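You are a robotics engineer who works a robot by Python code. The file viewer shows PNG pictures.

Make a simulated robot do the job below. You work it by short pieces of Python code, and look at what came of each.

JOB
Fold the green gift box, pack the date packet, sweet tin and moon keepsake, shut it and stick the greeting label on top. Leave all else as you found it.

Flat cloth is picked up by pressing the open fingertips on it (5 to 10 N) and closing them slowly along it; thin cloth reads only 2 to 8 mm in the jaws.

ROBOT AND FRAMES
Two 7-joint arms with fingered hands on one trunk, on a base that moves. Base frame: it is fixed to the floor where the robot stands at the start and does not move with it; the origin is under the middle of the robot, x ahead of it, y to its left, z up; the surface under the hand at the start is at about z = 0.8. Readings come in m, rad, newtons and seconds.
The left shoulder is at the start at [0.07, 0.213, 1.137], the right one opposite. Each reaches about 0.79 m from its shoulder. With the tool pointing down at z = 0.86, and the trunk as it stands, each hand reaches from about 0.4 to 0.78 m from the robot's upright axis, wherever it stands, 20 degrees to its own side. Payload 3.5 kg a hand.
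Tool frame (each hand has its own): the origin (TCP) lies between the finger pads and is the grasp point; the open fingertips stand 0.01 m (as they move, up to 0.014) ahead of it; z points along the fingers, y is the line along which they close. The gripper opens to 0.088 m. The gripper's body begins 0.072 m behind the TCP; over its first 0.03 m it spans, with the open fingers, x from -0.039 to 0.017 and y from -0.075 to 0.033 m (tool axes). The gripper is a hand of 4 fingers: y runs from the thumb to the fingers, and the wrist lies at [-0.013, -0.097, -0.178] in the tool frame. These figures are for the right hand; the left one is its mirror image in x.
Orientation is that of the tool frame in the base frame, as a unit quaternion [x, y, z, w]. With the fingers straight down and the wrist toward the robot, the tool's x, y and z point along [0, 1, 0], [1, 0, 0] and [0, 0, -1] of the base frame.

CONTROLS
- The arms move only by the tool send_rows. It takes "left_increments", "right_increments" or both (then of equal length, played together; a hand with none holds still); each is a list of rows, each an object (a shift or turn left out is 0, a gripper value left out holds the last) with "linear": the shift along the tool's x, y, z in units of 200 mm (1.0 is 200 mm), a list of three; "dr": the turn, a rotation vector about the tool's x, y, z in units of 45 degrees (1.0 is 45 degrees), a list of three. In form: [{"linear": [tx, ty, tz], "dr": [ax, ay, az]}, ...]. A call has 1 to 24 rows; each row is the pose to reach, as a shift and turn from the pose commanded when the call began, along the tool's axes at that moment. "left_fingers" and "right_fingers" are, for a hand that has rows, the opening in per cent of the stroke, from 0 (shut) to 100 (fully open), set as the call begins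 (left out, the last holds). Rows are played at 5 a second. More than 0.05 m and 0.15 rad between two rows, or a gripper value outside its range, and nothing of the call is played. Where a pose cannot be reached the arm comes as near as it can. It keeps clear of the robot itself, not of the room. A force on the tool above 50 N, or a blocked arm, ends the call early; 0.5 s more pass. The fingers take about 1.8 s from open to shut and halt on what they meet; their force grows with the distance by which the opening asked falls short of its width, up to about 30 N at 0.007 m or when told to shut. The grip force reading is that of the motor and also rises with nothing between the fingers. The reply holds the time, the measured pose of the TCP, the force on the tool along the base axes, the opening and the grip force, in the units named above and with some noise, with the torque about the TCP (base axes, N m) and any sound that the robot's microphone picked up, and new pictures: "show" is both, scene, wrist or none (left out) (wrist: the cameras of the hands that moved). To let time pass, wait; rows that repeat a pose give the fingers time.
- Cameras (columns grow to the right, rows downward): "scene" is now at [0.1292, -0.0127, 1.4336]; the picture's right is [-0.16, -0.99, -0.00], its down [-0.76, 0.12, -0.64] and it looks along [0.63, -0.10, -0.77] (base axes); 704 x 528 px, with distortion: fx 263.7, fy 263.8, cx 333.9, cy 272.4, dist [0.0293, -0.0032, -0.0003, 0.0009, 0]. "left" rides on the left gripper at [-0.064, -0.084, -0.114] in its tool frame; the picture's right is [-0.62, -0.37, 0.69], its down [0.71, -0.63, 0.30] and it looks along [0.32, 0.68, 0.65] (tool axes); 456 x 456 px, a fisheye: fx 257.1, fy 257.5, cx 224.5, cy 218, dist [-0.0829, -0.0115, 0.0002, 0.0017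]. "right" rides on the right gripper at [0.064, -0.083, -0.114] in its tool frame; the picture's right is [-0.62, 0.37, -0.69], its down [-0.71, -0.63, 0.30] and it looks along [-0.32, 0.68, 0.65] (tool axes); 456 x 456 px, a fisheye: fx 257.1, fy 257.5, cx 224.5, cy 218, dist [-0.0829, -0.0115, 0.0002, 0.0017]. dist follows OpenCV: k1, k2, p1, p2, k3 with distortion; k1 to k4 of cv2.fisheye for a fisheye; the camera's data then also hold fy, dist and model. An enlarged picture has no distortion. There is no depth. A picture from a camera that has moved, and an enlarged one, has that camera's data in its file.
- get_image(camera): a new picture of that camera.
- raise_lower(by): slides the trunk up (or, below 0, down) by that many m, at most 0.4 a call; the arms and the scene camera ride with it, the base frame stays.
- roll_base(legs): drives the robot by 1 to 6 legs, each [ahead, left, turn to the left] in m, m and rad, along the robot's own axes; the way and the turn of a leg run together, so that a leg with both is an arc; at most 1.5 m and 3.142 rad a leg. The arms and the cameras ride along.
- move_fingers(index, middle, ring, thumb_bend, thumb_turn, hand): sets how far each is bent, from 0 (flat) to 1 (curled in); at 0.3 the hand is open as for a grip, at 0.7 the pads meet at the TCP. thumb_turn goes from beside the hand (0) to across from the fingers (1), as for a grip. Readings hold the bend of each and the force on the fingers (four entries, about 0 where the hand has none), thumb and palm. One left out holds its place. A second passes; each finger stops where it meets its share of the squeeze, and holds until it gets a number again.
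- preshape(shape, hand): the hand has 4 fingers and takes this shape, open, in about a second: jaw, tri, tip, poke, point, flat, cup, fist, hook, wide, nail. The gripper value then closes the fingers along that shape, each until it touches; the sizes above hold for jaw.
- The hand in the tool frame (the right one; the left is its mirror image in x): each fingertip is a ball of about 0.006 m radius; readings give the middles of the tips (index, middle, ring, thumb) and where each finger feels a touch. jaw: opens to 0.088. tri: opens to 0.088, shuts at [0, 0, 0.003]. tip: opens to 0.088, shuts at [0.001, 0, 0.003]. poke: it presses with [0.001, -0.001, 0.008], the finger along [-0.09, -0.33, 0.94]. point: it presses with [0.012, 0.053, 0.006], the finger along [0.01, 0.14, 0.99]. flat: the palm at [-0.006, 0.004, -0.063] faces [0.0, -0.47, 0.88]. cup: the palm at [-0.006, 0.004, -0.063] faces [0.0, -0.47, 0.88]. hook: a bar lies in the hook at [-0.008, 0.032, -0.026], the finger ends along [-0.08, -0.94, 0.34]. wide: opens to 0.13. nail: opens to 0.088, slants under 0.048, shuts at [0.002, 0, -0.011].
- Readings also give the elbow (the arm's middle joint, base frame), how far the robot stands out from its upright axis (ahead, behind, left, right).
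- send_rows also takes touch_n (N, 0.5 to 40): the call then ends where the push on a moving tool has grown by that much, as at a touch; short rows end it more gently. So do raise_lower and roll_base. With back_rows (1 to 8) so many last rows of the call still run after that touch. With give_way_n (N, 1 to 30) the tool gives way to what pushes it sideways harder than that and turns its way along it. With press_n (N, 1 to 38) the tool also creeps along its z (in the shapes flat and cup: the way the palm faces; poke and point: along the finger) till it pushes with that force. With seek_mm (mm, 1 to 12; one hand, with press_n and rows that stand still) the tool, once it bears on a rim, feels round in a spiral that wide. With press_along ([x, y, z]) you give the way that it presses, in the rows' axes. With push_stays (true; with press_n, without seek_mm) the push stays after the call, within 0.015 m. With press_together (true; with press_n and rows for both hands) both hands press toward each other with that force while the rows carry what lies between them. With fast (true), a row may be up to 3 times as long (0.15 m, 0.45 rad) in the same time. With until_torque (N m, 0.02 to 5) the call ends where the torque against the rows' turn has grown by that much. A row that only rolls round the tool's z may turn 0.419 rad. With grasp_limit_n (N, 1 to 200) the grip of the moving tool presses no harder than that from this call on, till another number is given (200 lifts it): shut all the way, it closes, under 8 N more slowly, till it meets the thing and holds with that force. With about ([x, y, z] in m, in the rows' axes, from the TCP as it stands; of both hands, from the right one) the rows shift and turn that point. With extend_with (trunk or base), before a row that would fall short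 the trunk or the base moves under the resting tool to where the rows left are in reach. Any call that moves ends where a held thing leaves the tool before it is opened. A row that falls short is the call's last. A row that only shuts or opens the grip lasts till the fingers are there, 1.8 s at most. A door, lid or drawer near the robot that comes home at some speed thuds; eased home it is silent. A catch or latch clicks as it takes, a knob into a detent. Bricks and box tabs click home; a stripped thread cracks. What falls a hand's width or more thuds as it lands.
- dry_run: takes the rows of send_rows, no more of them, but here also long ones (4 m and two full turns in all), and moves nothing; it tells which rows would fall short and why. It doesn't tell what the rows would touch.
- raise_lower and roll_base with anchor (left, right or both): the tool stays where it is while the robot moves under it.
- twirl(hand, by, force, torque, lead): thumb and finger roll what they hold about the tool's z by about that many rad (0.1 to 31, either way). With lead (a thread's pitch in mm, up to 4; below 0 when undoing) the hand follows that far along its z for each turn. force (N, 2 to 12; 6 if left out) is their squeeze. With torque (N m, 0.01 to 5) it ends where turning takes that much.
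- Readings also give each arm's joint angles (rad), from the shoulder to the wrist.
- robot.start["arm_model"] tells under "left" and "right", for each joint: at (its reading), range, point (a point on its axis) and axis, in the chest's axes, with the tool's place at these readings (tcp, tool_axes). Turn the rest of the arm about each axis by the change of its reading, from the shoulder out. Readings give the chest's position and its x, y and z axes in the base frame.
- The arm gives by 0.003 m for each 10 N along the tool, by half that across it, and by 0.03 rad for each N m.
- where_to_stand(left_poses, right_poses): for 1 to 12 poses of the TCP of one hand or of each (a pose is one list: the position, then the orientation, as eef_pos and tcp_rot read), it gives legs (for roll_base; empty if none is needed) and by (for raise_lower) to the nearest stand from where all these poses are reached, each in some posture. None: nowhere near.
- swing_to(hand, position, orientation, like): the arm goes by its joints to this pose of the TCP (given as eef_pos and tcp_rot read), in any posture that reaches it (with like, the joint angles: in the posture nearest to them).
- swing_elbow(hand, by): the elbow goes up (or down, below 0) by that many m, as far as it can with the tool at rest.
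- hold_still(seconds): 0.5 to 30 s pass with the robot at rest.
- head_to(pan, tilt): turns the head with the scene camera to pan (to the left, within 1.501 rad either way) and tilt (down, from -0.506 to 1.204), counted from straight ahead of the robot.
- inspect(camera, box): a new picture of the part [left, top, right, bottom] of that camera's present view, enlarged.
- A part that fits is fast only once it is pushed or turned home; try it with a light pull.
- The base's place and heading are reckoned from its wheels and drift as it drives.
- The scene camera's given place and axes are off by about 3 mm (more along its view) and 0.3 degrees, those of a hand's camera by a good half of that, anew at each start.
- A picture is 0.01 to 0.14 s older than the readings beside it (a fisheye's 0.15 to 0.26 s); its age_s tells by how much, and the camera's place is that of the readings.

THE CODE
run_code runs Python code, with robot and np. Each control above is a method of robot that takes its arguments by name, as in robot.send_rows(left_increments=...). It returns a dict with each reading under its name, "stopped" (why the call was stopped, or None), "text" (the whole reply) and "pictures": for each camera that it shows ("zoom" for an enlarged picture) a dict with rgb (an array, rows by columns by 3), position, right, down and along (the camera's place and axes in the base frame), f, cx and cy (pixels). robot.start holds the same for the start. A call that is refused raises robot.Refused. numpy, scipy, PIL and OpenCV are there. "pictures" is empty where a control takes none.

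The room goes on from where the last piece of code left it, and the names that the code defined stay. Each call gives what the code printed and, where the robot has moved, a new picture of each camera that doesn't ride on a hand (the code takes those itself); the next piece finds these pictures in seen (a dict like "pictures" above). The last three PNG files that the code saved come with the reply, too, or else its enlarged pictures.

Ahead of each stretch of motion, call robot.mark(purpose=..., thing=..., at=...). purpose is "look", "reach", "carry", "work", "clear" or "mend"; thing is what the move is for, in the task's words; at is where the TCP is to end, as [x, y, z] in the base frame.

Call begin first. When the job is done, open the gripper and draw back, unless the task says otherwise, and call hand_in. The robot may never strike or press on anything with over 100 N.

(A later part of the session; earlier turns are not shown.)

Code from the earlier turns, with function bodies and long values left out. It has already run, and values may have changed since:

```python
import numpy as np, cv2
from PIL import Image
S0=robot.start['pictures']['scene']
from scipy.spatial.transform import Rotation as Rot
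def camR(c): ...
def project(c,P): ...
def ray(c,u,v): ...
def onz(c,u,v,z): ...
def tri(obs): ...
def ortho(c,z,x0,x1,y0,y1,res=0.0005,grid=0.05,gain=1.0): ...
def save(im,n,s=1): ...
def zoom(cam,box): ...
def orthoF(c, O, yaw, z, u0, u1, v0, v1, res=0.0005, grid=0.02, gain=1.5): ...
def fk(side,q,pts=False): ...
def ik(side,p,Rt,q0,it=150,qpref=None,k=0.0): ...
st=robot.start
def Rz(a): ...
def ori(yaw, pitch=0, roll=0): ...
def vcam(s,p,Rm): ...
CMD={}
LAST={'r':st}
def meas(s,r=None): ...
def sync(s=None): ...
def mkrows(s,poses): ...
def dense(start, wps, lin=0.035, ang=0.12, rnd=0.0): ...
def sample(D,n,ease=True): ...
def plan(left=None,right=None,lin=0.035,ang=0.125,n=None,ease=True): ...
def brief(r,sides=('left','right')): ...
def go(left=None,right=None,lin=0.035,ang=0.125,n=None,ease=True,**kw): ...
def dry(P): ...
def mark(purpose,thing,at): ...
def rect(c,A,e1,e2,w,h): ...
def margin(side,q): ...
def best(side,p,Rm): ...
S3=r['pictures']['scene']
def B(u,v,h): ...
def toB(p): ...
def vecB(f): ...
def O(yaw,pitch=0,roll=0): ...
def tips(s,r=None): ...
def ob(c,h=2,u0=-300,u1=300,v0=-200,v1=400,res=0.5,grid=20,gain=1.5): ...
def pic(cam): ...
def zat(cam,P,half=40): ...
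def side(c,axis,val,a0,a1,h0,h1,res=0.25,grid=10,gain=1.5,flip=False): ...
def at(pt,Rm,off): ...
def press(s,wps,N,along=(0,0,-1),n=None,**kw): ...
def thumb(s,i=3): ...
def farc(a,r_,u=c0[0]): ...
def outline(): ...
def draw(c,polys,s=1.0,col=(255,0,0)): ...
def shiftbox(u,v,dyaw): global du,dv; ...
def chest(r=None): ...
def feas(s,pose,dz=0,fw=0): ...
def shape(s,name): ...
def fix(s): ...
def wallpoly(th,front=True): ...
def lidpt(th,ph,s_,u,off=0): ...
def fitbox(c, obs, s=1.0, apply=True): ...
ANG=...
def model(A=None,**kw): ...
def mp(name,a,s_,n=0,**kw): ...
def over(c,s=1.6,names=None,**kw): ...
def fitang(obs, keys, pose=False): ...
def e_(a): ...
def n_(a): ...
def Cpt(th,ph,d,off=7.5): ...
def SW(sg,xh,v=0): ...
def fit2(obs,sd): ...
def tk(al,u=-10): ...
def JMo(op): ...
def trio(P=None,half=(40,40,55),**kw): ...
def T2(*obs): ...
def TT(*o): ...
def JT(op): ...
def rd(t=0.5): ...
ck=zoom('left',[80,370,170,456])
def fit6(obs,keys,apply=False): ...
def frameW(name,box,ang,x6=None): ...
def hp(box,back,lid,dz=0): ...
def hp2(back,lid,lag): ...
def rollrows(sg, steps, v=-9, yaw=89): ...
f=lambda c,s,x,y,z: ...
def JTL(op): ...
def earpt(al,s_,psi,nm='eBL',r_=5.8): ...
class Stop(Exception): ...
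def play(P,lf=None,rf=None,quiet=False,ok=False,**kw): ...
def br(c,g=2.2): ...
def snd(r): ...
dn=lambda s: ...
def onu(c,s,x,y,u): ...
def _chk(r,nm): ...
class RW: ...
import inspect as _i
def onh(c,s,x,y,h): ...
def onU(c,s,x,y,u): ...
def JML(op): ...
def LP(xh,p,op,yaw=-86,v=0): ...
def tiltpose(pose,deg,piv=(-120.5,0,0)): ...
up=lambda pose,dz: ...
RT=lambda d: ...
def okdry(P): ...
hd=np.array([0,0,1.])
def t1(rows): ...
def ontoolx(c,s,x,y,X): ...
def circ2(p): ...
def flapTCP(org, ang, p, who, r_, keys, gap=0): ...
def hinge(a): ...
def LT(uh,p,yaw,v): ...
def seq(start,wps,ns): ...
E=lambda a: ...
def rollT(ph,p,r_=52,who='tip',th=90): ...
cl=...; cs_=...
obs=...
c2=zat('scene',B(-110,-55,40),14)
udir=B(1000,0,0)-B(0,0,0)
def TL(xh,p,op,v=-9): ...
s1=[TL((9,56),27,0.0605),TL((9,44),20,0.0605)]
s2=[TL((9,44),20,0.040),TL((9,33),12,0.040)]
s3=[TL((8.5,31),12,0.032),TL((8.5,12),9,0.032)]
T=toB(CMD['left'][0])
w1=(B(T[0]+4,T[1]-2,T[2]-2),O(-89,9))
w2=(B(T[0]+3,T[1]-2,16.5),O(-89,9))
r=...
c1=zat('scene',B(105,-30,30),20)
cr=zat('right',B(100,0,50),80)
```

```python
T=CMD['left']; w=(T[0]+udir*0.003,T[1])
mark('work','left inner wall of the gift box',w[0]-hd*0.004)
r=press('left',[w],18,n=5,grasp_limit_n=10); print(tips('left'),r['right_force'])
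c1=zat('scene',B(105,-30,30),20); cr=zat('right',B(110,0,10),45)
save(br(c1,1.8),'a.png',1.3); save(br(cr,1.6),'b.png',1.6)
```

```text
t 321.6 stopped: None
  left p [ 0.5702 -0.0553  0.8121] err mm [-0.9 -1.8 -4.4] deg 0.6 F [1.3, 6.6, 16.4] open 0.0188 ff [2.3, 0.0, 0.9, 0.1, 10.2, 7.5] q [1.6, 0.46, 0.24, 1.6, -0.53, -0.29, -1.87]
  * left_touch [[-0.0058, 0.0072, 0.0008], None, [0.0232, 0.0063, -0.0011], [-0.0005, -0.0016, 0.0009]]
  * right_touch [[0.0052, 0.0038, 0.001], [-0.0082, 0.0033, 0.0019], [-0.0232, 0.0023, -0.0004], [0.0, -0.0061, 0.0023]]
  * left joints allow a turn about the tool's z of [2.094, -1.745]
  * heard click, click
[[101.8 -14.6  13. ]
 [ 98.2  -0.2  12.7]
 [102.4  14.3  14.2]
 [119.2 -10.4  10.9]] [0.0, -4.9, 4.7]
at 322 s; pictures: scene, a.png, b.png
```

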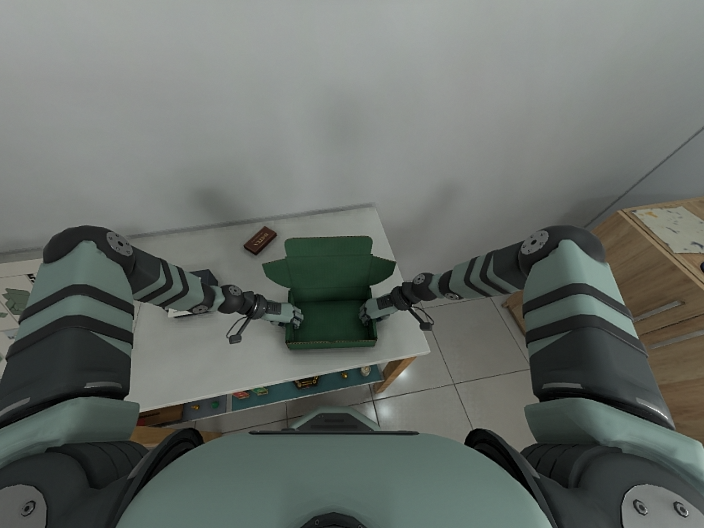

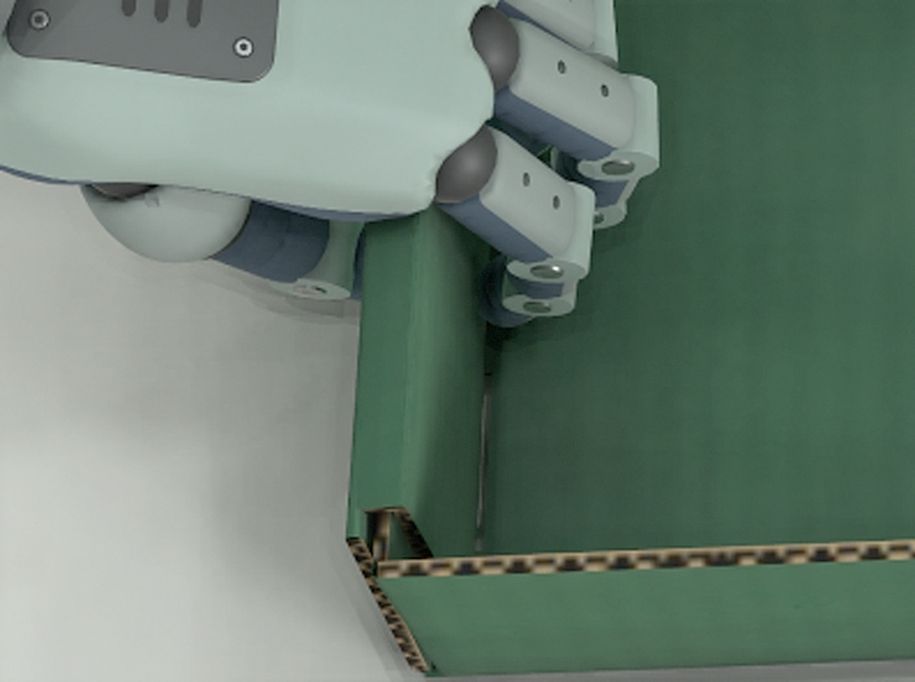

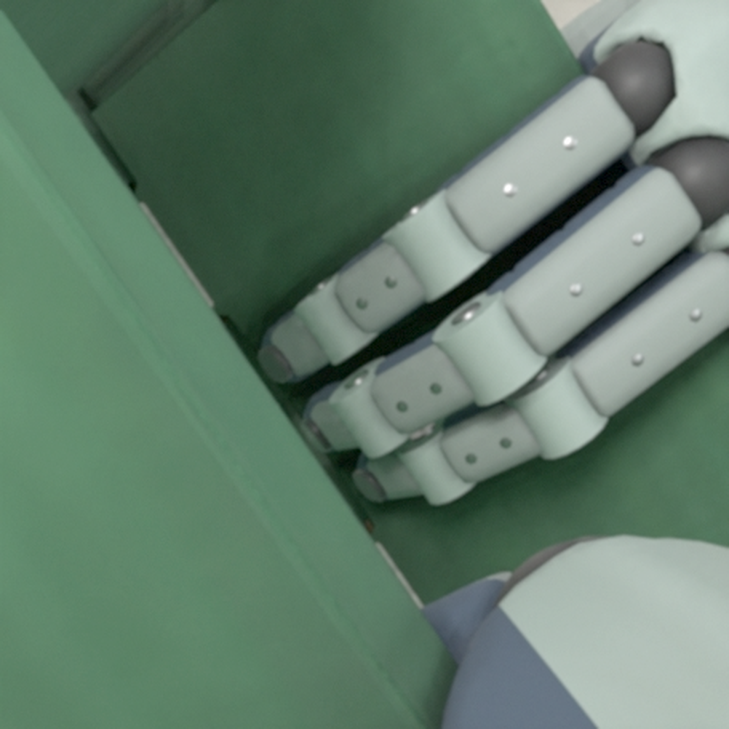

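```python
cd=zat('scene',[0.86,-0.02,0.81],24); ct=zat('scene',[0.96,0.493,0.81],24); full=pic('scene')
save(cd,'a.png',1.3); save(ct,'b.png',1.3); save(full,'c.png',1.5)
```

```text
at 322 s; pictures: a.png, b.png, c.png
```

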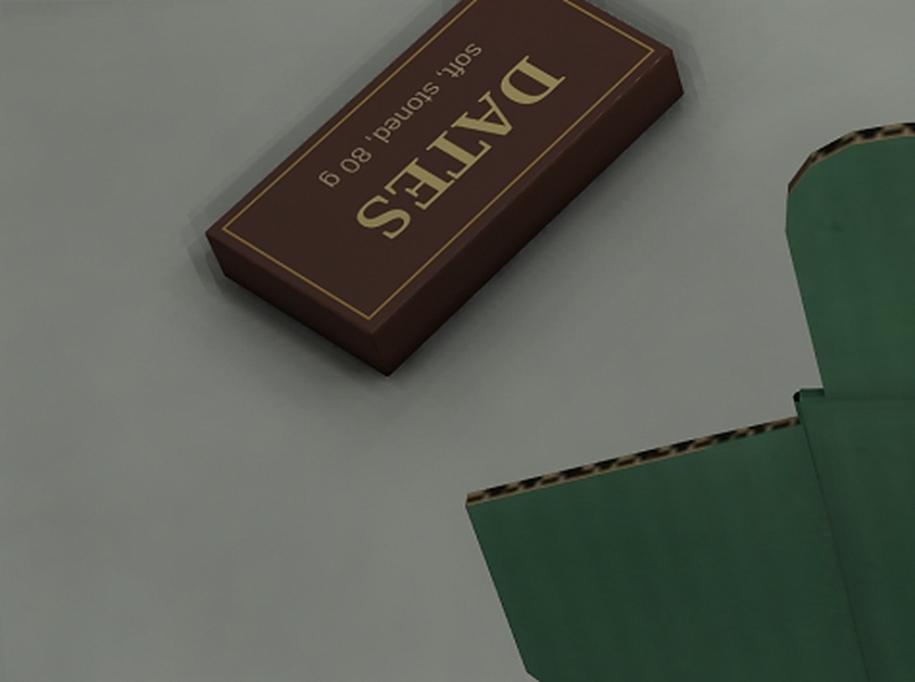

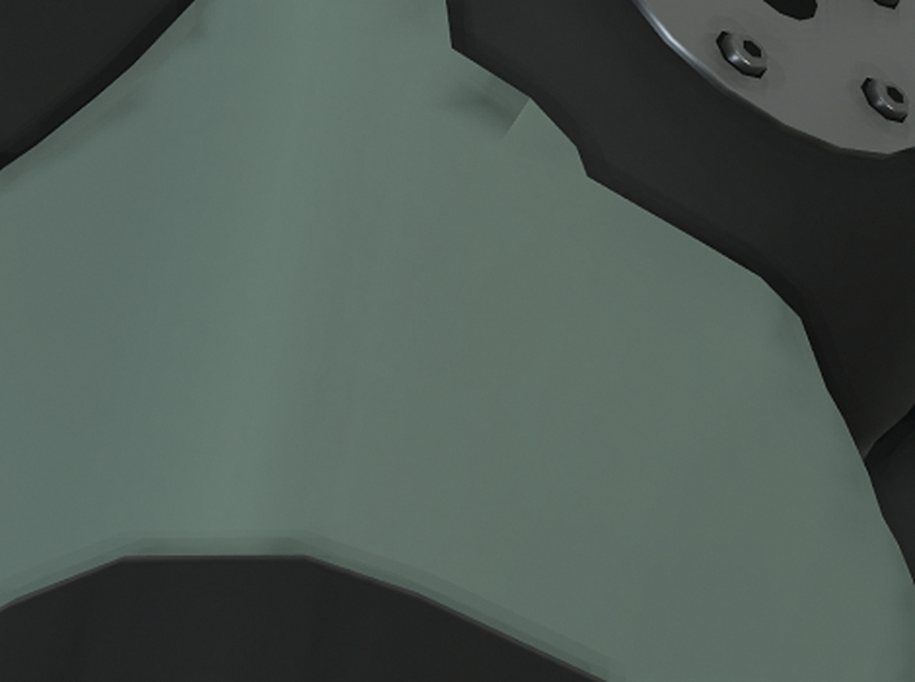

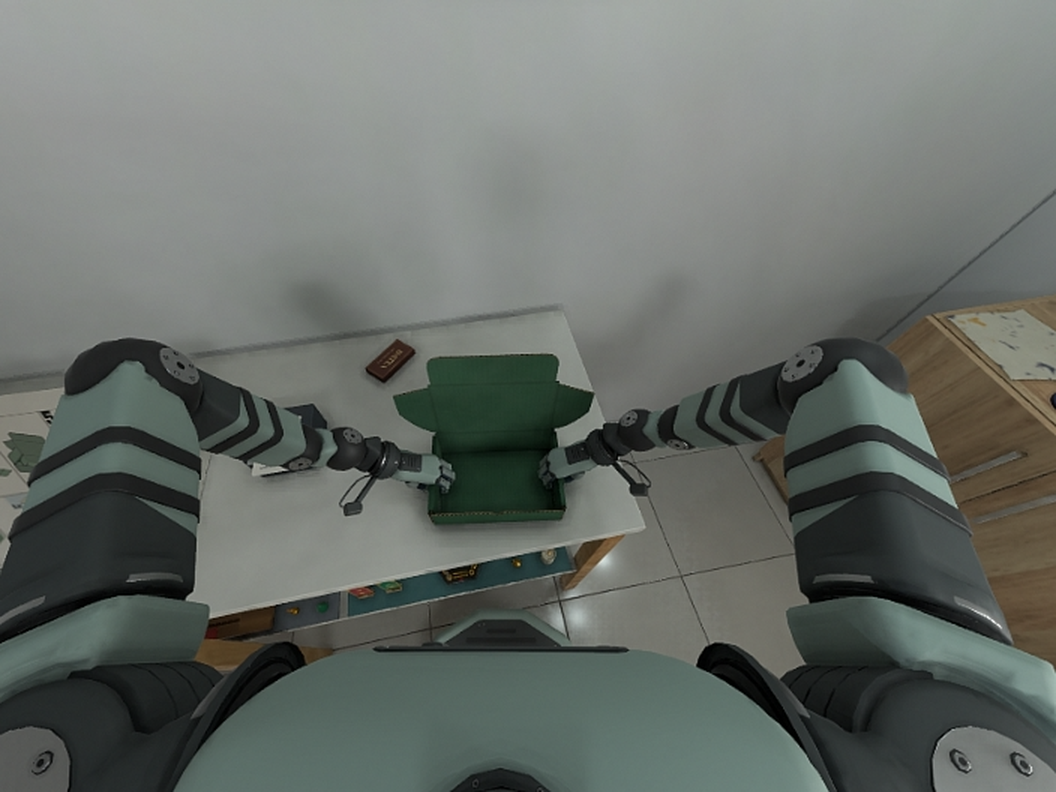

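```python
def onZ(c,s,x,y,z):
    d=ray(c,(x+.5)/s-.5,(y+.5)/s-.5); p=np.array(c['position']); return p+d*(z-p[2])/d[2]
def hgt(c,s,bot,top,z0=0.8):
    b=onZ(c,s,*bot,z0); zs=np.linspace(z0,z0+0.12,601); e=[np.linalg.norm(onZ(c,s,*top,z)[:2]-b[:2]) for z in zs]; return b,zs[int(np.argmin(e))]-z0,min(e)
D=[hgt(cd,1.3,b,t) for b,t in (((388,376),(373,336)),((224,275),(206,235)),((684,94),(672,49)))]
for d in D: print(d)
zt=0.8+np.mean([d[1] for d in D]); A_,B_,C_=[onZ(cd,1.3,*t,zt) for t in ((373,336),(206,235),(672,49))]
DC=(B_+C_)/2; print('centre',DC,'short',np.linalg.norm(B_-A_),np.degrees(np.arctan2(*(B_-A_)[1::-1])),'long',np.linalg.norm(C_-A_),np.degrees(np.arctan2(*(C_-A_)[1::-1])),toB(DC))
import os; print([f for f in os.listdir('.') if f.endswith('png')])
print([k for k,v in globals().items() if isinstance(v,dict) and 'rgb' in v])
```

```text
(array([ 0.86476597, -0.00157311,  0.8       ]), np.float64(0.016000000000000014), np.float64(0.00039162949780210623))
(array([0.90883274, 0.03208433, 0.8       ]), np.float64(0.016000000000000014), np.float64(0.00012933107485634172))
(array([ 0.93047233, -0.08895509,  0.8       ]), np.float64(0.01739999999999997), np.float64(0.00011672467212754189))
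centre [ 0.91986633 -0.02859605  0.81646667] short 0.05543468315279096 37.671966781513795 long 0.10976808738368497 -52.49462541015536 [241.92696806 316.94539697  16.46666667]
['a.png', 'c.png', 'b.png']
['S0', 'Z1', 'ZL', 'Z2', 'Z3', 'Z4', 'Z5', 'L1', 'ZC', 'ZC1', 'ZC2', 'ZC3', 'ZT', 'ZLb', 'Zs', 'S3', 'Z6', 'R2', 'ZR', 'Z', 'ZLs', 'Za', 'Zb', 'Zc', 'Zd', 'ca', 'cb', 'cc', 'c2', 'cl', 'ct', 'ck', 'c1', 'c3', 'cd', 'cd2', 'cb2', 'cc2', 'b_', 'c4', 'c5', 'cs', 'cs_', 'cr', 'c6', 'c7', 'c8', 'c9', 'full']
at 322 s; pictures: none, as the robot has not moved
```

```python
save(S0,'a.png',1.5); save(S3,'b.png',1.5); save(ck,'c.png',1.5); print(S3['position'],S3['along'],ck['position'],ck['along'])
```

```text
[ 0.1973 -0.0658  1.424 ] [ 0.5097 -0.1687 -0.8436] [ 0.5124 -0.247   1.167 ] [ 0.7752  0.0568 -0.6292]
at 322 s; pictures: a.png, b.png, c.png
```

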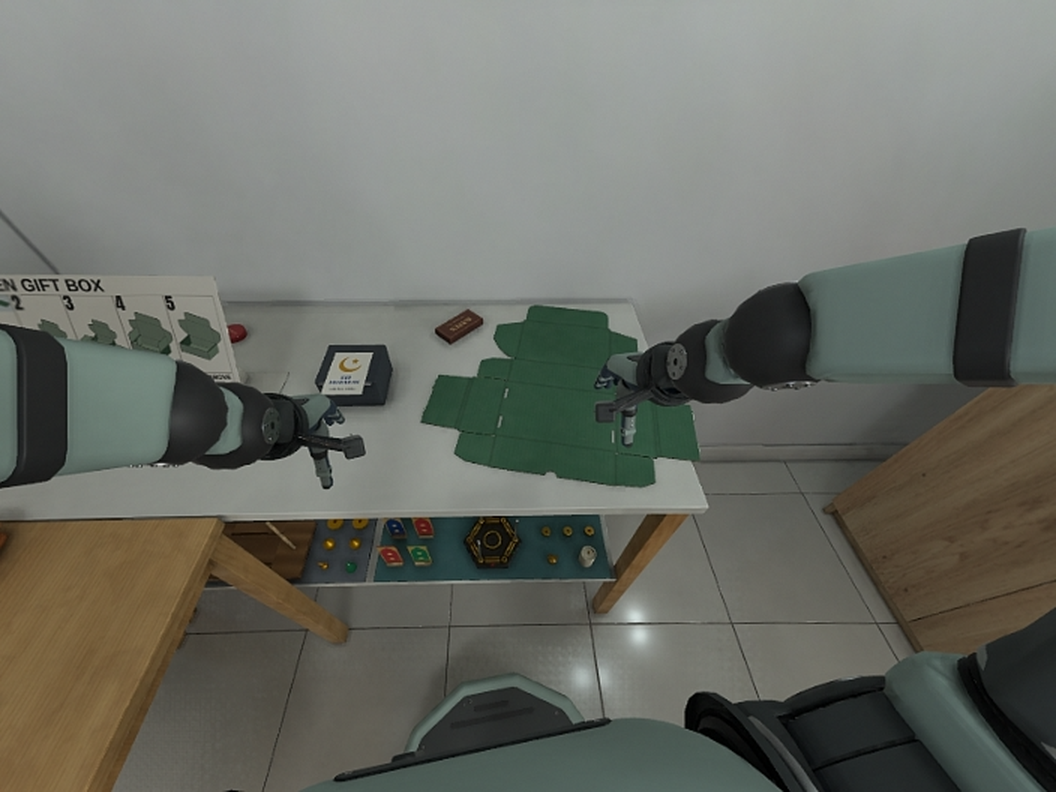

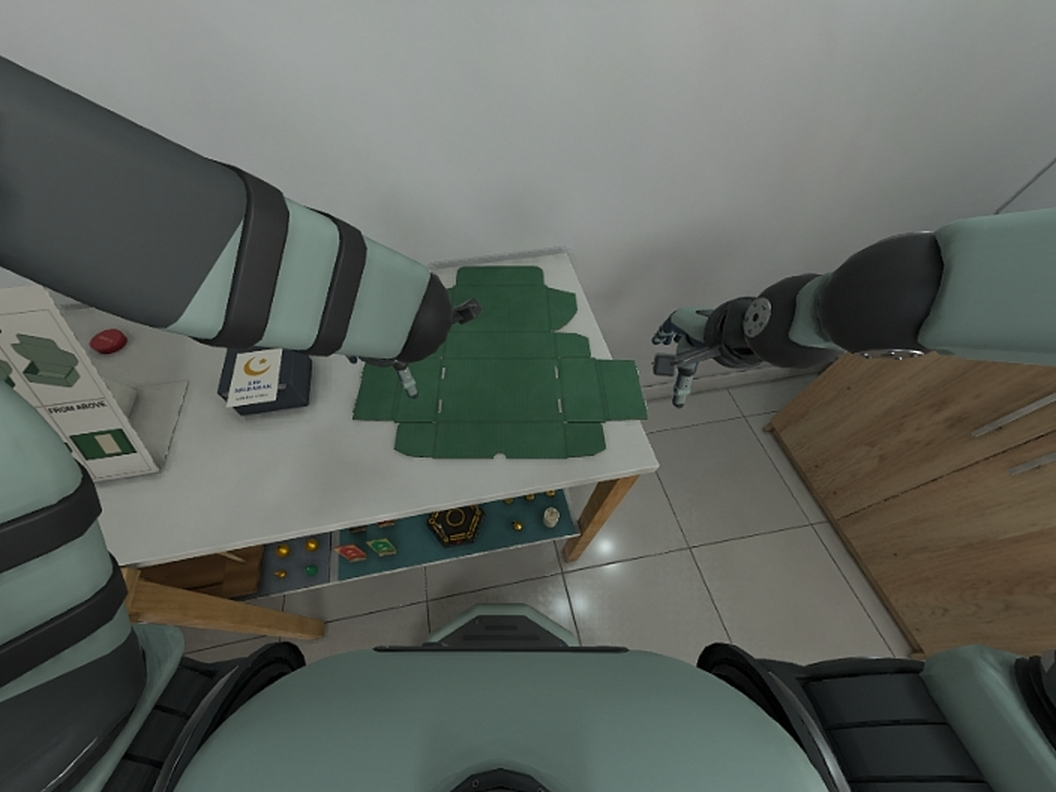

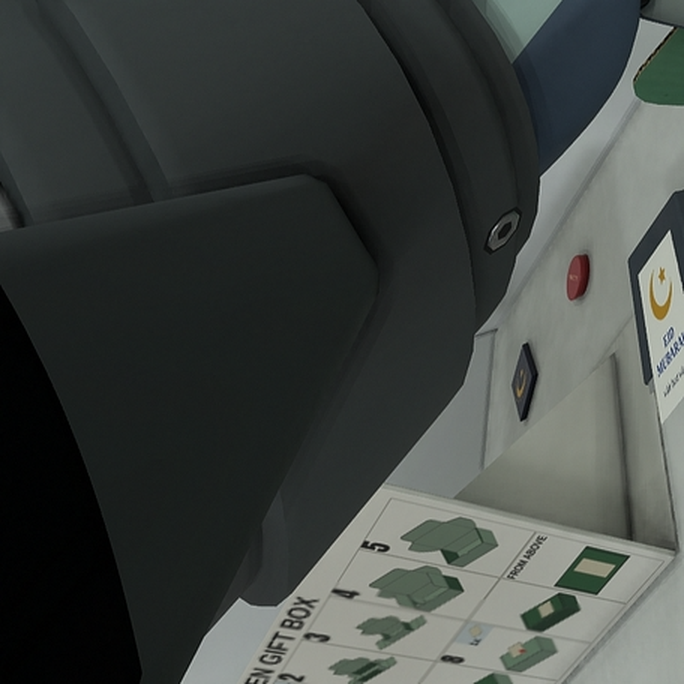

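```python
np.set_printoptions(suppress=True,precision=3)
print('keepsake top corners',[onZ(ck,1.5,*p,0.81).round(3) for p in ((525,343),(535,372),(524,420),(512,388))])
print('tin',onZ(ck,1.5,577,277,0.81),onZ(S3,1.5,108,341,0.81),onZ(S0,1.5,233,332,0.81))
print('table BL corner',onZ(ck,1.5,493,331,0.8),'left edge',onZ(ck,1.5,484,465,0.8),'back edge',onZ(ck,1.5,600,155,0.8))
print('card base',[onZ(ck,1.5,*p,0.8).round(3) for p in ((612,354),(678,551),(565,682))], 'S3',[onZ(S3,1.5,*p,0.8).round(3) for p in ((187,381),(160,470),(100,480),(137,390))])
print('side table',[onZ(S0,1.5,*p,0.78).round(3) for p in ((220,518),(0,521),(95,790))],'leg',onZ(S0,1.5,340,640,0))
print('table front',[onZ(S0,1.5,*p,0.8).round(3) for p in ((707,508),(220,515),(0,517))])
# room corner line: intersect with the back wall
for p in ((0,210),(58,273)):
    d=ray(S0,p[0]/1.5,p[1]/1.5); o=np.array(S0['position']); nrm=np.array([np.cos(np.radians(-8)),np.sin(np.radians(-8)),0]); w0=onZ(S0,1.5,750,458,0); t=((w0-o)@nrm)/(d@nrm); print('corner',o+t*d,w0)
```

```text
keepsake top corners [array([1.018, 0.723, 0.81 ]), array([0.953, 0.682, 0.81 ]), array([0.92 , 0.727, 0.81 ]), array([0.99 , 0.778, 0.81 ])]
tin [0.971 0.511 0.81 ] [0.972 0.512 0.81 ] [0.979 0.507 0.81 ]
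table BL corner [1.162 0.918 0.8  ] left edge [0.972 0.926 0.8  ] back edge [1.099 0.395 0.8  ]
card base [array([0.829, 0.455, 0.8  ]), array([0.634, 0.388, 0.8  ]), array([0.667, 0.644, 0.8  ])] S3 [array([0.826, 0.364, 0.8  ]), array([0.64, 0.39, 0.8 ]), array([0.651, 0.479, 0.8  ]), array([0.832, 0.45 , 0.8  ])]
side table [array([0.499, 0.421, 0.78 ]), array([0.554, 0.778, 0.78 ]), array([0.168, 0.462, 0.78 ])] leg [0.451 0.45  0.   ]
table front [array([ 0.377, -0.408,  0.8  ]), array([0.494, 0.409, 0.8  ]), array([0.549, 0.759, 0.8  ])]
corner [1.17  0.906 1.03 ] [ 0.875 -1.194  0.   ]
corner [1.171 0.912 0.883] [ 0.875 -1.194  0.   ]
at 322 s; pictures: none, as the robot has not moved
```

```python
def P7(p,Rm): return [round(float(a),4) for a in list(p)+list(Rot.from_matrix(Rm).as_quat())]
def wts(**k):
    r=robot.where_to_stand(**k); 
    if r.get('legs') is None: return r['text'][:200]
    x,y,h=LAST['r']['robot x, y, heading']
    for a,l,t in r['legs']:
        if abs(t)<1e-6: dx,dy=a,l
        else: dx=(a*np.sin(t)-l*(1-np.cos(t)))/t; dy=(a*(1-np.cos(t))+l*np.sin(t))/t
        x+=dx*np.cos(h)-dy*np.sin(h); y+=dx*np.sin(h)+dy*np.cos(h); h+=t
    return r['legs'],r.get('by'),(round(x,3),round(y,3),round(np.degrees(h)))
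KP=np.array([0.97,0.728,0.808]); TP=np.array([0.972,0.511,0.81])
for nm,p in (('keep',KP),('tin',TP)):
  for s in ('left','right'):
    for yaw,pit in ((35,0),(35,30),(60,45)):
        print(nm,s,yaw,pit,wts(**{s+'_poses':[P7(p,ori(yaw,pit))]}))
def T3(*a):
    return B(*T2(*a)[0]).round(3),T2(*a)[1]
print('shelf FR',T3((S0,1.5,612,581),(S3,1.5,578,535)),'shelf mid',T3((S0,1.5,372,582),(S3,1.5,335,582)),'side leg foot',T3((S0,1.5,343,644),(S3,1.5,322,640)),'side corner',T3((S0,1.5,220,518),(S3,1.5,135,568)))
```

```text
keep left 35 0 ([[0.225, 0.225, 0.0]], -0.2, (np.float64(0.43), np.float64(0.092), -19))
keep left 35 30 ([[0.225, 0.225, 0.0]], -0.2, (np.float64(0.43), np.float64(0.092), -19))
keep left 60 45 ([[0.225, 0.225, 0.0]], -0.2, (np.float64(0.43), np.float64(0.092), -19))
keep right 35 0 legs: None
by: None
keep right 35 30 ([[-0.15, 0.45, 0.0], [0.0, 0.0, 1.571]], -0.2, (np.float64(0.146), np.float64(0.425), 71))
keep right 60 45 legs: None
by: None
tin left 35 0 ([[0.225, 0.225, 0.0]], 0.0, (np.float64(0.43), np.float64(0.092), -19))
tin left 35 30 ([[0.15, 0.15, 0.0]], -0.1, (np.float64(0.335), np.float64(0.045), -19))
tin left 60 45 ([[0.15, 0.15, 0.0]], -0.2, (np.float64(0.335), np.float64(0.045), -19))
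tin right 35 0 ([[0.075, 0.225, 0.0], [0.0, 0.0, 1.571]], -0.2, (np.float64(0.288), np.float64(0.14), 71))
tin right 35 30 ([[0.075, 0.225, 0.0], [0.0, 0.0, 1.571]], -0.2, (np.float64(0.288), np.float64(0.14), 71))
tin right 60 45 ([[0.075, 0.225, 0.0], [0.0, 0.0, 1.571]], -0.2, (np.float64(0.288), np.float64(0.14), 71))
shelf FR (array([ 0.416, -0.368,  0.28 ]), [0.0005, 0.0005]) shelf mid (array([0.471, 0.252, 0.421]), [0.0011, 0.0011]) side leg foot (array([0.417, 0.408, 0.094]), [0.0021, 0.0021]) side corner (array([0.474, 0.391, 0.821]), [0.0023, 0.0023])
at 322 s; pictures: scene
```

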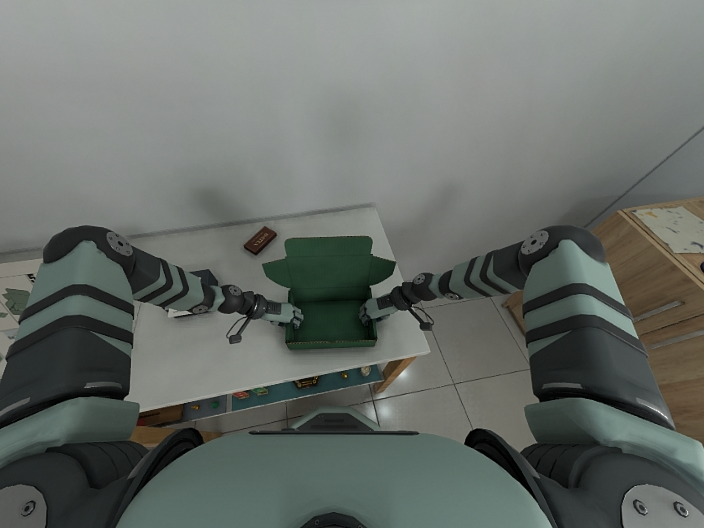

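```python
z1=zoom('scene',[230,340,470,520]); z2=zoom('scene',[110,360,270,480])
save(br(z1,1.5),'a.png',1.5); save(br(z2,1.8),'b.png',1.5)
I=Image.fromarray(S0['rgb']).crop((100,330,480,528)).resize((380*3,198*3),Image.LANCZOS); I.save('c.png')
print(S0['position'],z1['position'])
```

```text
[ 0.129 -0.013  1.434] [ 0.262 -0.086  1.544]
at 322 s; pictures: a.png, b.png, c.png
```

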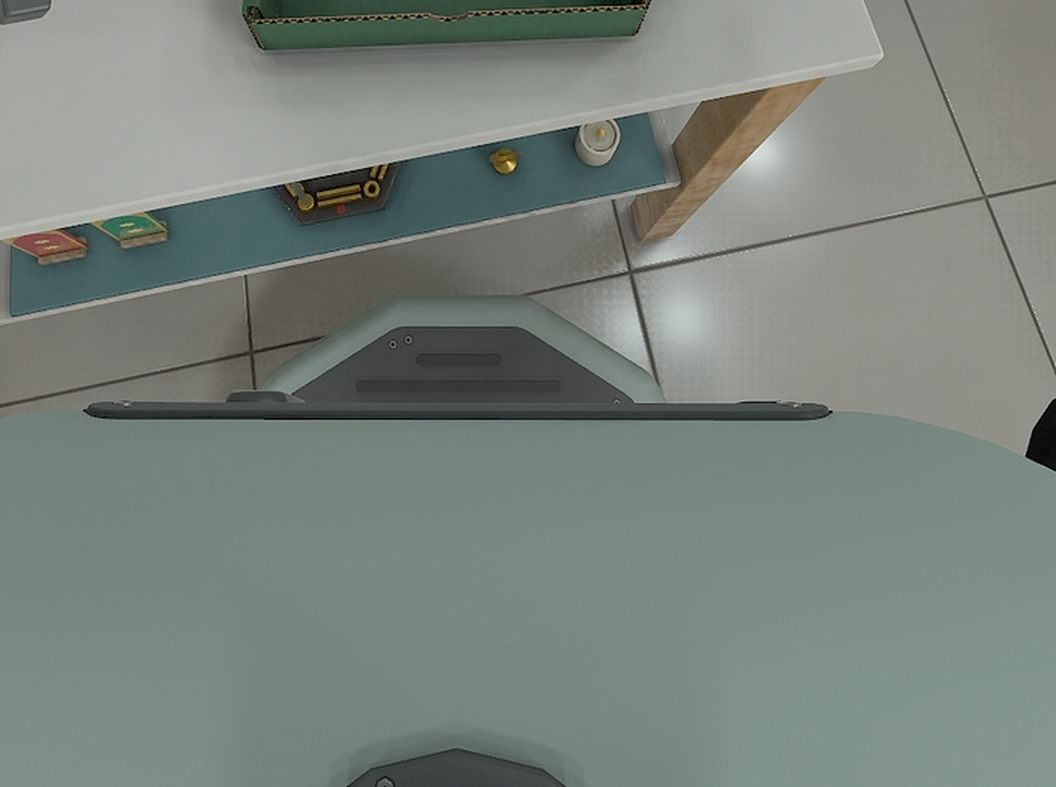

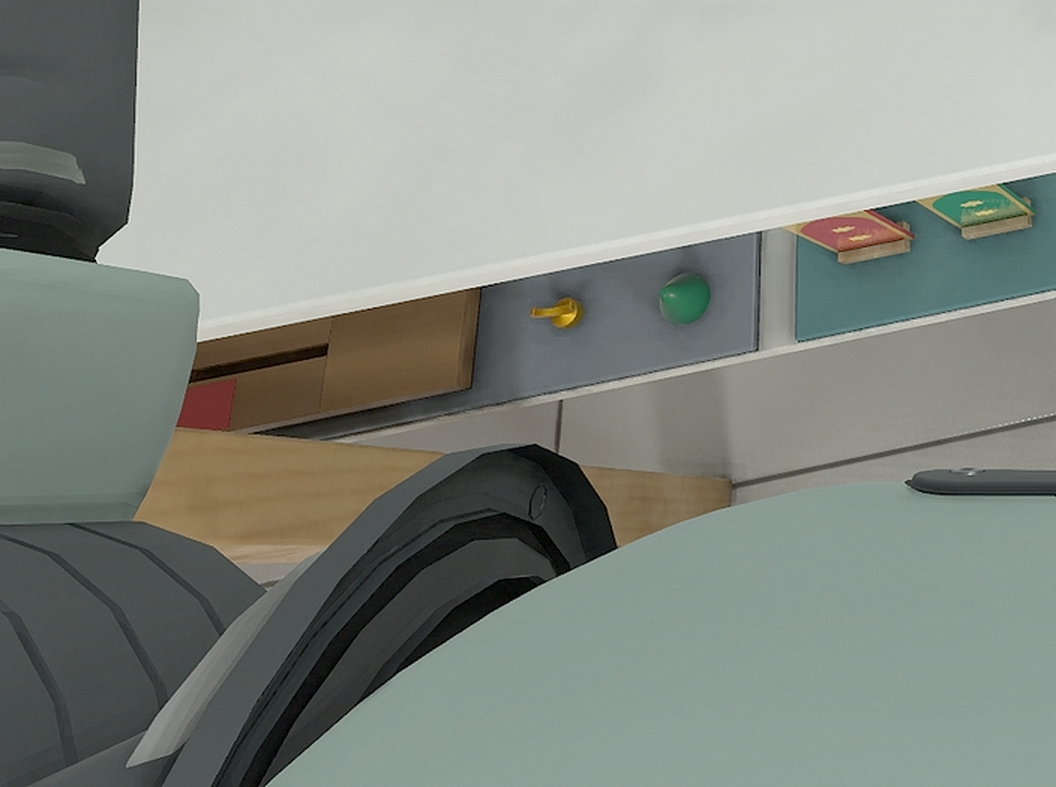

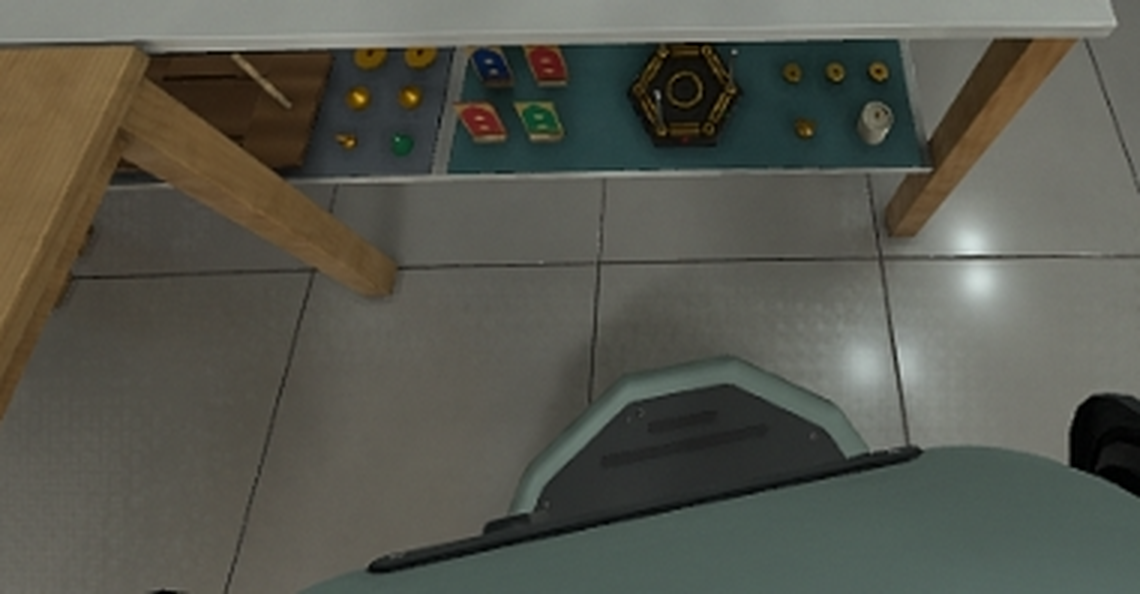

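```python
cr_=lambda x,y:(S0,1,100+x/3,330+y/3)
print('shelf FR',T3(cr_(931,171),(z1,1.5,680,185)),'tray corner',T3(cr_(447,171),(z2,1.5,797,341)),'ball',T3(cr_(402,144),(z2,1.5,685,298)))
print('floor tile cross',onZ(*cr_(883,256),0),onZ(z1,1.5,631,272,0), 'leg foot',onZ(*cr_(890,235),0),onZ(z1,1.5,639,243,0),onZ(z1,1.5,632,205,0),onZ(z1,1.5,668,237,0))
print('side leg foot',[onZ(*cr_(*p),0).round(3) for p in ((396,263),(391,293),(362,295))],onZ(z2,1.5,731,480,0))
bx,by_,bh=LAST['r']['robot x, y, heading']
def inrob(p,b=(bx,by_,bh)):
    d=p[:2]-np.array(b[:2]); return np.array([d[0]*np.cos(b[2])+d[1]*np.sin(b[2]),-d[0]*np.sin(b[2])+d[1]*np.cos(b[2]),p[2]]).round(3)
for z in (0.1,0.2,0.3,0.4):
    print(z,'now',[inrob(onZ(z1,1.5,*p,z)) for p in ((392,296),(530,295),(655,378),(398,327),(520,327))],'S0',[inrob(onZ(*cr_(*p),z),(0,0,0)) for p in ((622,376),(732,354),(838,402),(522,472),(630,402),(728,384))])
print(st['stands out'])
```

```text
shelf FR (array([ 0.404, -0.363,  0.328]), [0.001, 0.001]) tray corner (array([0.486, 0.258, 0.381]), [0.0001, 0.0001]) ball (array([0.53 , 0.319, 0.377]), [0.001, 0.001])
floor tile cross [ 0.372 -0.347  0.   ] [ 0.371 -0.34   0.   ] leg foot [ 0.4   -0.367  0.   ] [ 0.398 -0.362  0.   ] [ 0.44  -0.371  0.   ] [ 0.393 -0.398  0.   ]
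side leg foot [array([0.485, 0.428, 0.   ]), array([0.444, 0.432, 0.   ]), array([0.448, 0.476, 0.   ])] [0.479 0.429 0.   ]
0.1 now [array([0.271, 0.077, 0.1  ]), array([ 0.272, -0.076,  0.1  ]), array([ 0.193, -0.208,  0.1  ]), array([0.24 , 0.069, 0.1  ]), array([ 0.241, -0.065,  0.1  ])] S0 [array([0.269, 0.077, 0.1  ]), array([ 0.27 , -0.077,  0.1  ]), array([ 0.196, -0.209,  0.1  ]), array([0.189, 0.214, 0.1  ]), array([0.239, 0.069, 0.1  ]), array([ 0.238, -0.066,  0.1  ])]
0.2 now [array([0.261, 0.072, 0.2  ]), array([ 0.262, -0.071,  0.2  ]), array([ 0.188, -0.194,  0.2  ]), array([0.232, 0.064, 0.2  ]), array([ 0.233, -0.06 ,  0.2  ])] S0 [array([0.259, 0.07 , 0.2  ]), array([ 0.259, -0.072,  0.2  ]), array([ 0.191, -0.195,  0.2  ]), array([0.185, 0.197, 0.2  ]), array([0.231, 0.063, 0.2  ]), array([ 0.229, -0.062,  0.2  ])]
0.3 now [array([0.251, 0.066, 0.3  ]), array([ 0.252, -0.066,  0.3  ]), array([ 0.183, -0.179,  0.3  ]), array([0.224, 0.06 , 0.3  ]), array([ 0.225, -0.055,  0.3  ])] S0 [array([0.248, 0.064, 0.3  ]), array([ 0.249, -0.068,  0.3  ]), array([ 0.186, -0.18 ,  0.3  ]), array([0.18, 0.18, 0.3 ]), array([0.222, 0.057, 0.3  ]), array([ 0.221, -0.058,  0.3  ])]
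0.4 now [array([0.24 , 0.061, 0.4  ]), array([ 0.242, -0.06 ,  0.4  ]), array([ 0.178, -0.164,  0.4  ]), array([0.216, 0.055, 0.4  ]), array([ 0.217, -0.051,  0.4  ])] S0 [array([0.238, 0.057, 0.4  ]), array([ 0.238, -0.063,  0.4  ]), array([ 0.181, -0.165,  0.4  ]), array([0.176, 0.163, 0.4  ]), array([0.214, 0.051, 0.4  ]), array([ 0.213, -0.054,  0.4  ])]
[0.517, 0.265, 0.266, 0.408]
at 322 s; pictures: none, as the robot has not moved
```

```python
def Rz(a): return Rot.from_euler('z',a).as_matrix()
def feas2(s,pose,base,zc=1.275):
    A=Rz(np.radians(base[2])); c=np.array([base[0],base[1],zc])
    b=best(s,A.T@(pose[0]-c),A.T@pose[1])
    return None if b is None else (round(float(b[0]),2),b[1].round(2).tolist(),(c+A@fk(s,b[1],True)[2][3]).round(3).tolist())
SA=(0.35,0.165,-50)
for nm,pose in (('packet short',(np.array([0.92,-0.029,0.808]),ori(37.7,0))),('packet short p15',(np.array([0.92,-0.029,0.808]),ori(37.7,10))),('packet long',(np.array([0.92,-0.029,0.808]),ori(-52.5,0))),('box h0',(B(-30,10,12),O(0,10))),('box h-90',(B(-50,0,12),O(-90,0))),('box h-90 L',(B(50,-20,12),O(-90,0))),('tin',(TP,ori(20,0))),('tin',(TP,ori(60,10)))):
    print(nm,feas2('left',pose,SA))
```

```text
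packet short (0.69, [1.56, 0.31, 0.45, 1.4, 0.77, 0.42, 0.54], [0.799, 0.082, 1.246])
packet short p15 (0.56, [1.51, 0.16, 0.37, 1.39, 0.9, 0.53, 0.77], [0.773, 0.052, 1.231])
packet long (0.79, [1.33, 0.64, 0.6, 0.83, -0.18, -0.84, -1.92], [0.832, 0.176, 1.194])
box h0 None
box h-90 (0.13, [0.65, -0.27, 1.87, 1.01, 0.68, 1.69, -0.62], [0.588, 0.048, 1.06])
box h-90 L (0.1, [0.48, 0.08, 1.73, 1.6, 0.28, 1.91, -0.88], [0.644, 0.137, 1.015])
tin (0.78, [1.18, 1.52, 0.82, 1.28, 0.69, 0.36, 0.39], [0.799, 0.419, 1.243])
tin None
at 322 s; pictures: none, as the robot has not moved
```

```python
def Rz(a): return Rot.from_euler('z',a,degrees=True).as_matrix()
print(np.degrees(np.linalg.norm(Rot.from_matrix(O(-89,10)@meas('left')[1].T).as_rotvec())))
def feas2(s,pose,base,zc=1.275):
    A=Rz(base[2]); c=np.array([base[0],base[1],zc])
    b=best(s,A.T@(pose[0]-c),A.T@pose[1])
    return None if b is None else (round(float(b[0]),2),b[1].round(2).tolist(),(c+A@fk(s,b[1],True)[2][3]).round(3).tolist())
for nm,pose in (('packet short',(np.array([0.92,-0.029,0.808]),ori(37.7,0))),('packet short p15',(np.array([0.92,-0.029,0.808]),ori(37.7,10))),('packet long',(np.array([0.92,-0.029,0.808]),ori(-52.5,0))),('box h0',(B(-30,10,12),O(0,10))),('box h-90',(B(-50,0,12),O(-90,0))),('box h-90 L',(B(50,-20,12),O(-90,0))),('tin',(TP,ori(20,0))),('tin',(TP,ori(60,10)))):
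    print(nm,feas2('left',pose,SA))
```

```text
0.5712259469000806
packet short (0.46, [1.46, 0.06, 0.35, 1.0, 1.0, -0.17, 1.08], [0.748, 0.032, 1.215])
packet short p15 (0.3, [1.34, -0.1, 0.21, 0.83, 1.11, -0.26, 1.12], [0.709, 0.013, 1.182])
packet long (1.01, [1.32, 0.91, 0.95, 1.5, 0.16, 0.41, -1.17], [0.846, 0.245, 1.21])
box h0 (0.23, [0.68, -0.17, 1.6, 1.18, 0.35, 1.77, -0.81], [0.613, 0.062, 1.053])
box h-90 (0.49, [1.24, 0.09, 1.06, 1.47, 0.34, 0.46, -1.43], [0.735, 0.04, 1.166])
box h-90 L (0.65, [1.23, 0.34, 0.95, 1.86, 0.18, 0.67, -1.54], [0.785, 0.096, 1.165])
tin (0.86, [1.29, 1.71, 0.5, 1.37, -0.1, 0.33, -0.54], [0.761, 0.465, 1.258])
tin (0.86, [1.51, 1.29, 0.17, 1.37, 0.61, 0.48, 0.69], [0.828, 0.366, 1.242])
at 322 s; pictures: none, as the robot has not moved
```

```python
def RF(x,y,z,r=None):
    bx,by_,bh=(r or LAST['r'])['robot x, y, heading']; return np.array([bx+x*np.cos(bh)-y*np.sin(bh),by_+x*np.sin(bh)+y*np.cos(bh),z])
def HD(): return np.degrees(LAST['r']['robot x, y, heading'][2])
Lm,Rm_=meas('left'),meas('right')
print(CMD['left'][0]-Lm[0],CMD['right'][0]-Rm_[0])
l0=(Lm[0]+udir*0.001,CMD['left'][1]); r0=(Rm_[0],CMD['right'][1])
wl=[up(l0,0.085),(B(200,-5,135),O(-65,10)),(B(290,60,150),O(0,5))]
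wr=[up(r0,0.085),(RF(0.36,-0.20,0.935),ori(HD()+90,15)),(RF(0.22,-0.33,0.93),ori(HD()+90,20))]
P=plan(left=wl,right=wr)
P={'left':[l0]+P['left'],'right':[r0]+P['right']}
print(len(P['left']))
if okdry(P):
    mark('clear','gift box',wl[-1][0])
    r=play(P,lf=35,rf=45,grasp_limit_n=200)
    cr=pic('right'); cl=pic('left'); cs_=zat('scene',B(0,0,50),62)
    save(cs_,'a.png',1.3); save(cr,'b.png',2); save(cl,'c.png',2)
```

```text
[ 0.001  0.002 -0.005] [-0.     0.003 -0.006]
18
every row is in reach
left fingertips at the last pose, as now bent (base frame): [[0.697, 0.083, 0.947], [0.704, 0.095, 0.947], [0.706, 0.11, 0.948], [0.681, 0.092, 0.947]]
right fingertips at the last pose, as now bent (base frame): [[0.245, -0.423, 0.932], [0.258, -0.429, 0.931], [0.271, -0.434, 0.932], [0.244, -0.442, 0.925]]
t 326.3 stopped: None
  left p [0.687 0.091 0.948] err mm [-0.9 -1.7 -2.1] deg 0.7 F [0.1, -0.2, 0.1] open 0.0447 ff [0.0, 0.1, 0.1, 0.1, 0.0, 0.1] q [2.28, 0.74, 0.03, 2.14, 0.01, 0.6, -0.71]
  right p [ 0.246 -0.434  0.932] err mm [-1.4 -2.2  1.8] deg 1.0 F [0.3, -0.6, 0.3] open 0.0382 ff [0.0, 0.0, 0.0, 0.1, 0.0, 0.0] q [2.4, 1.0, -0.76, 1.97, -0.58, -0.9, -2.46]
  * left joints allow a turn about the tool's z of [3.665, -4.189]
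  * right joints allow a turn about the tool's z of [1.745, -0.873]
at 326 s; pictures: scene, a.png, b.png, c.png
```

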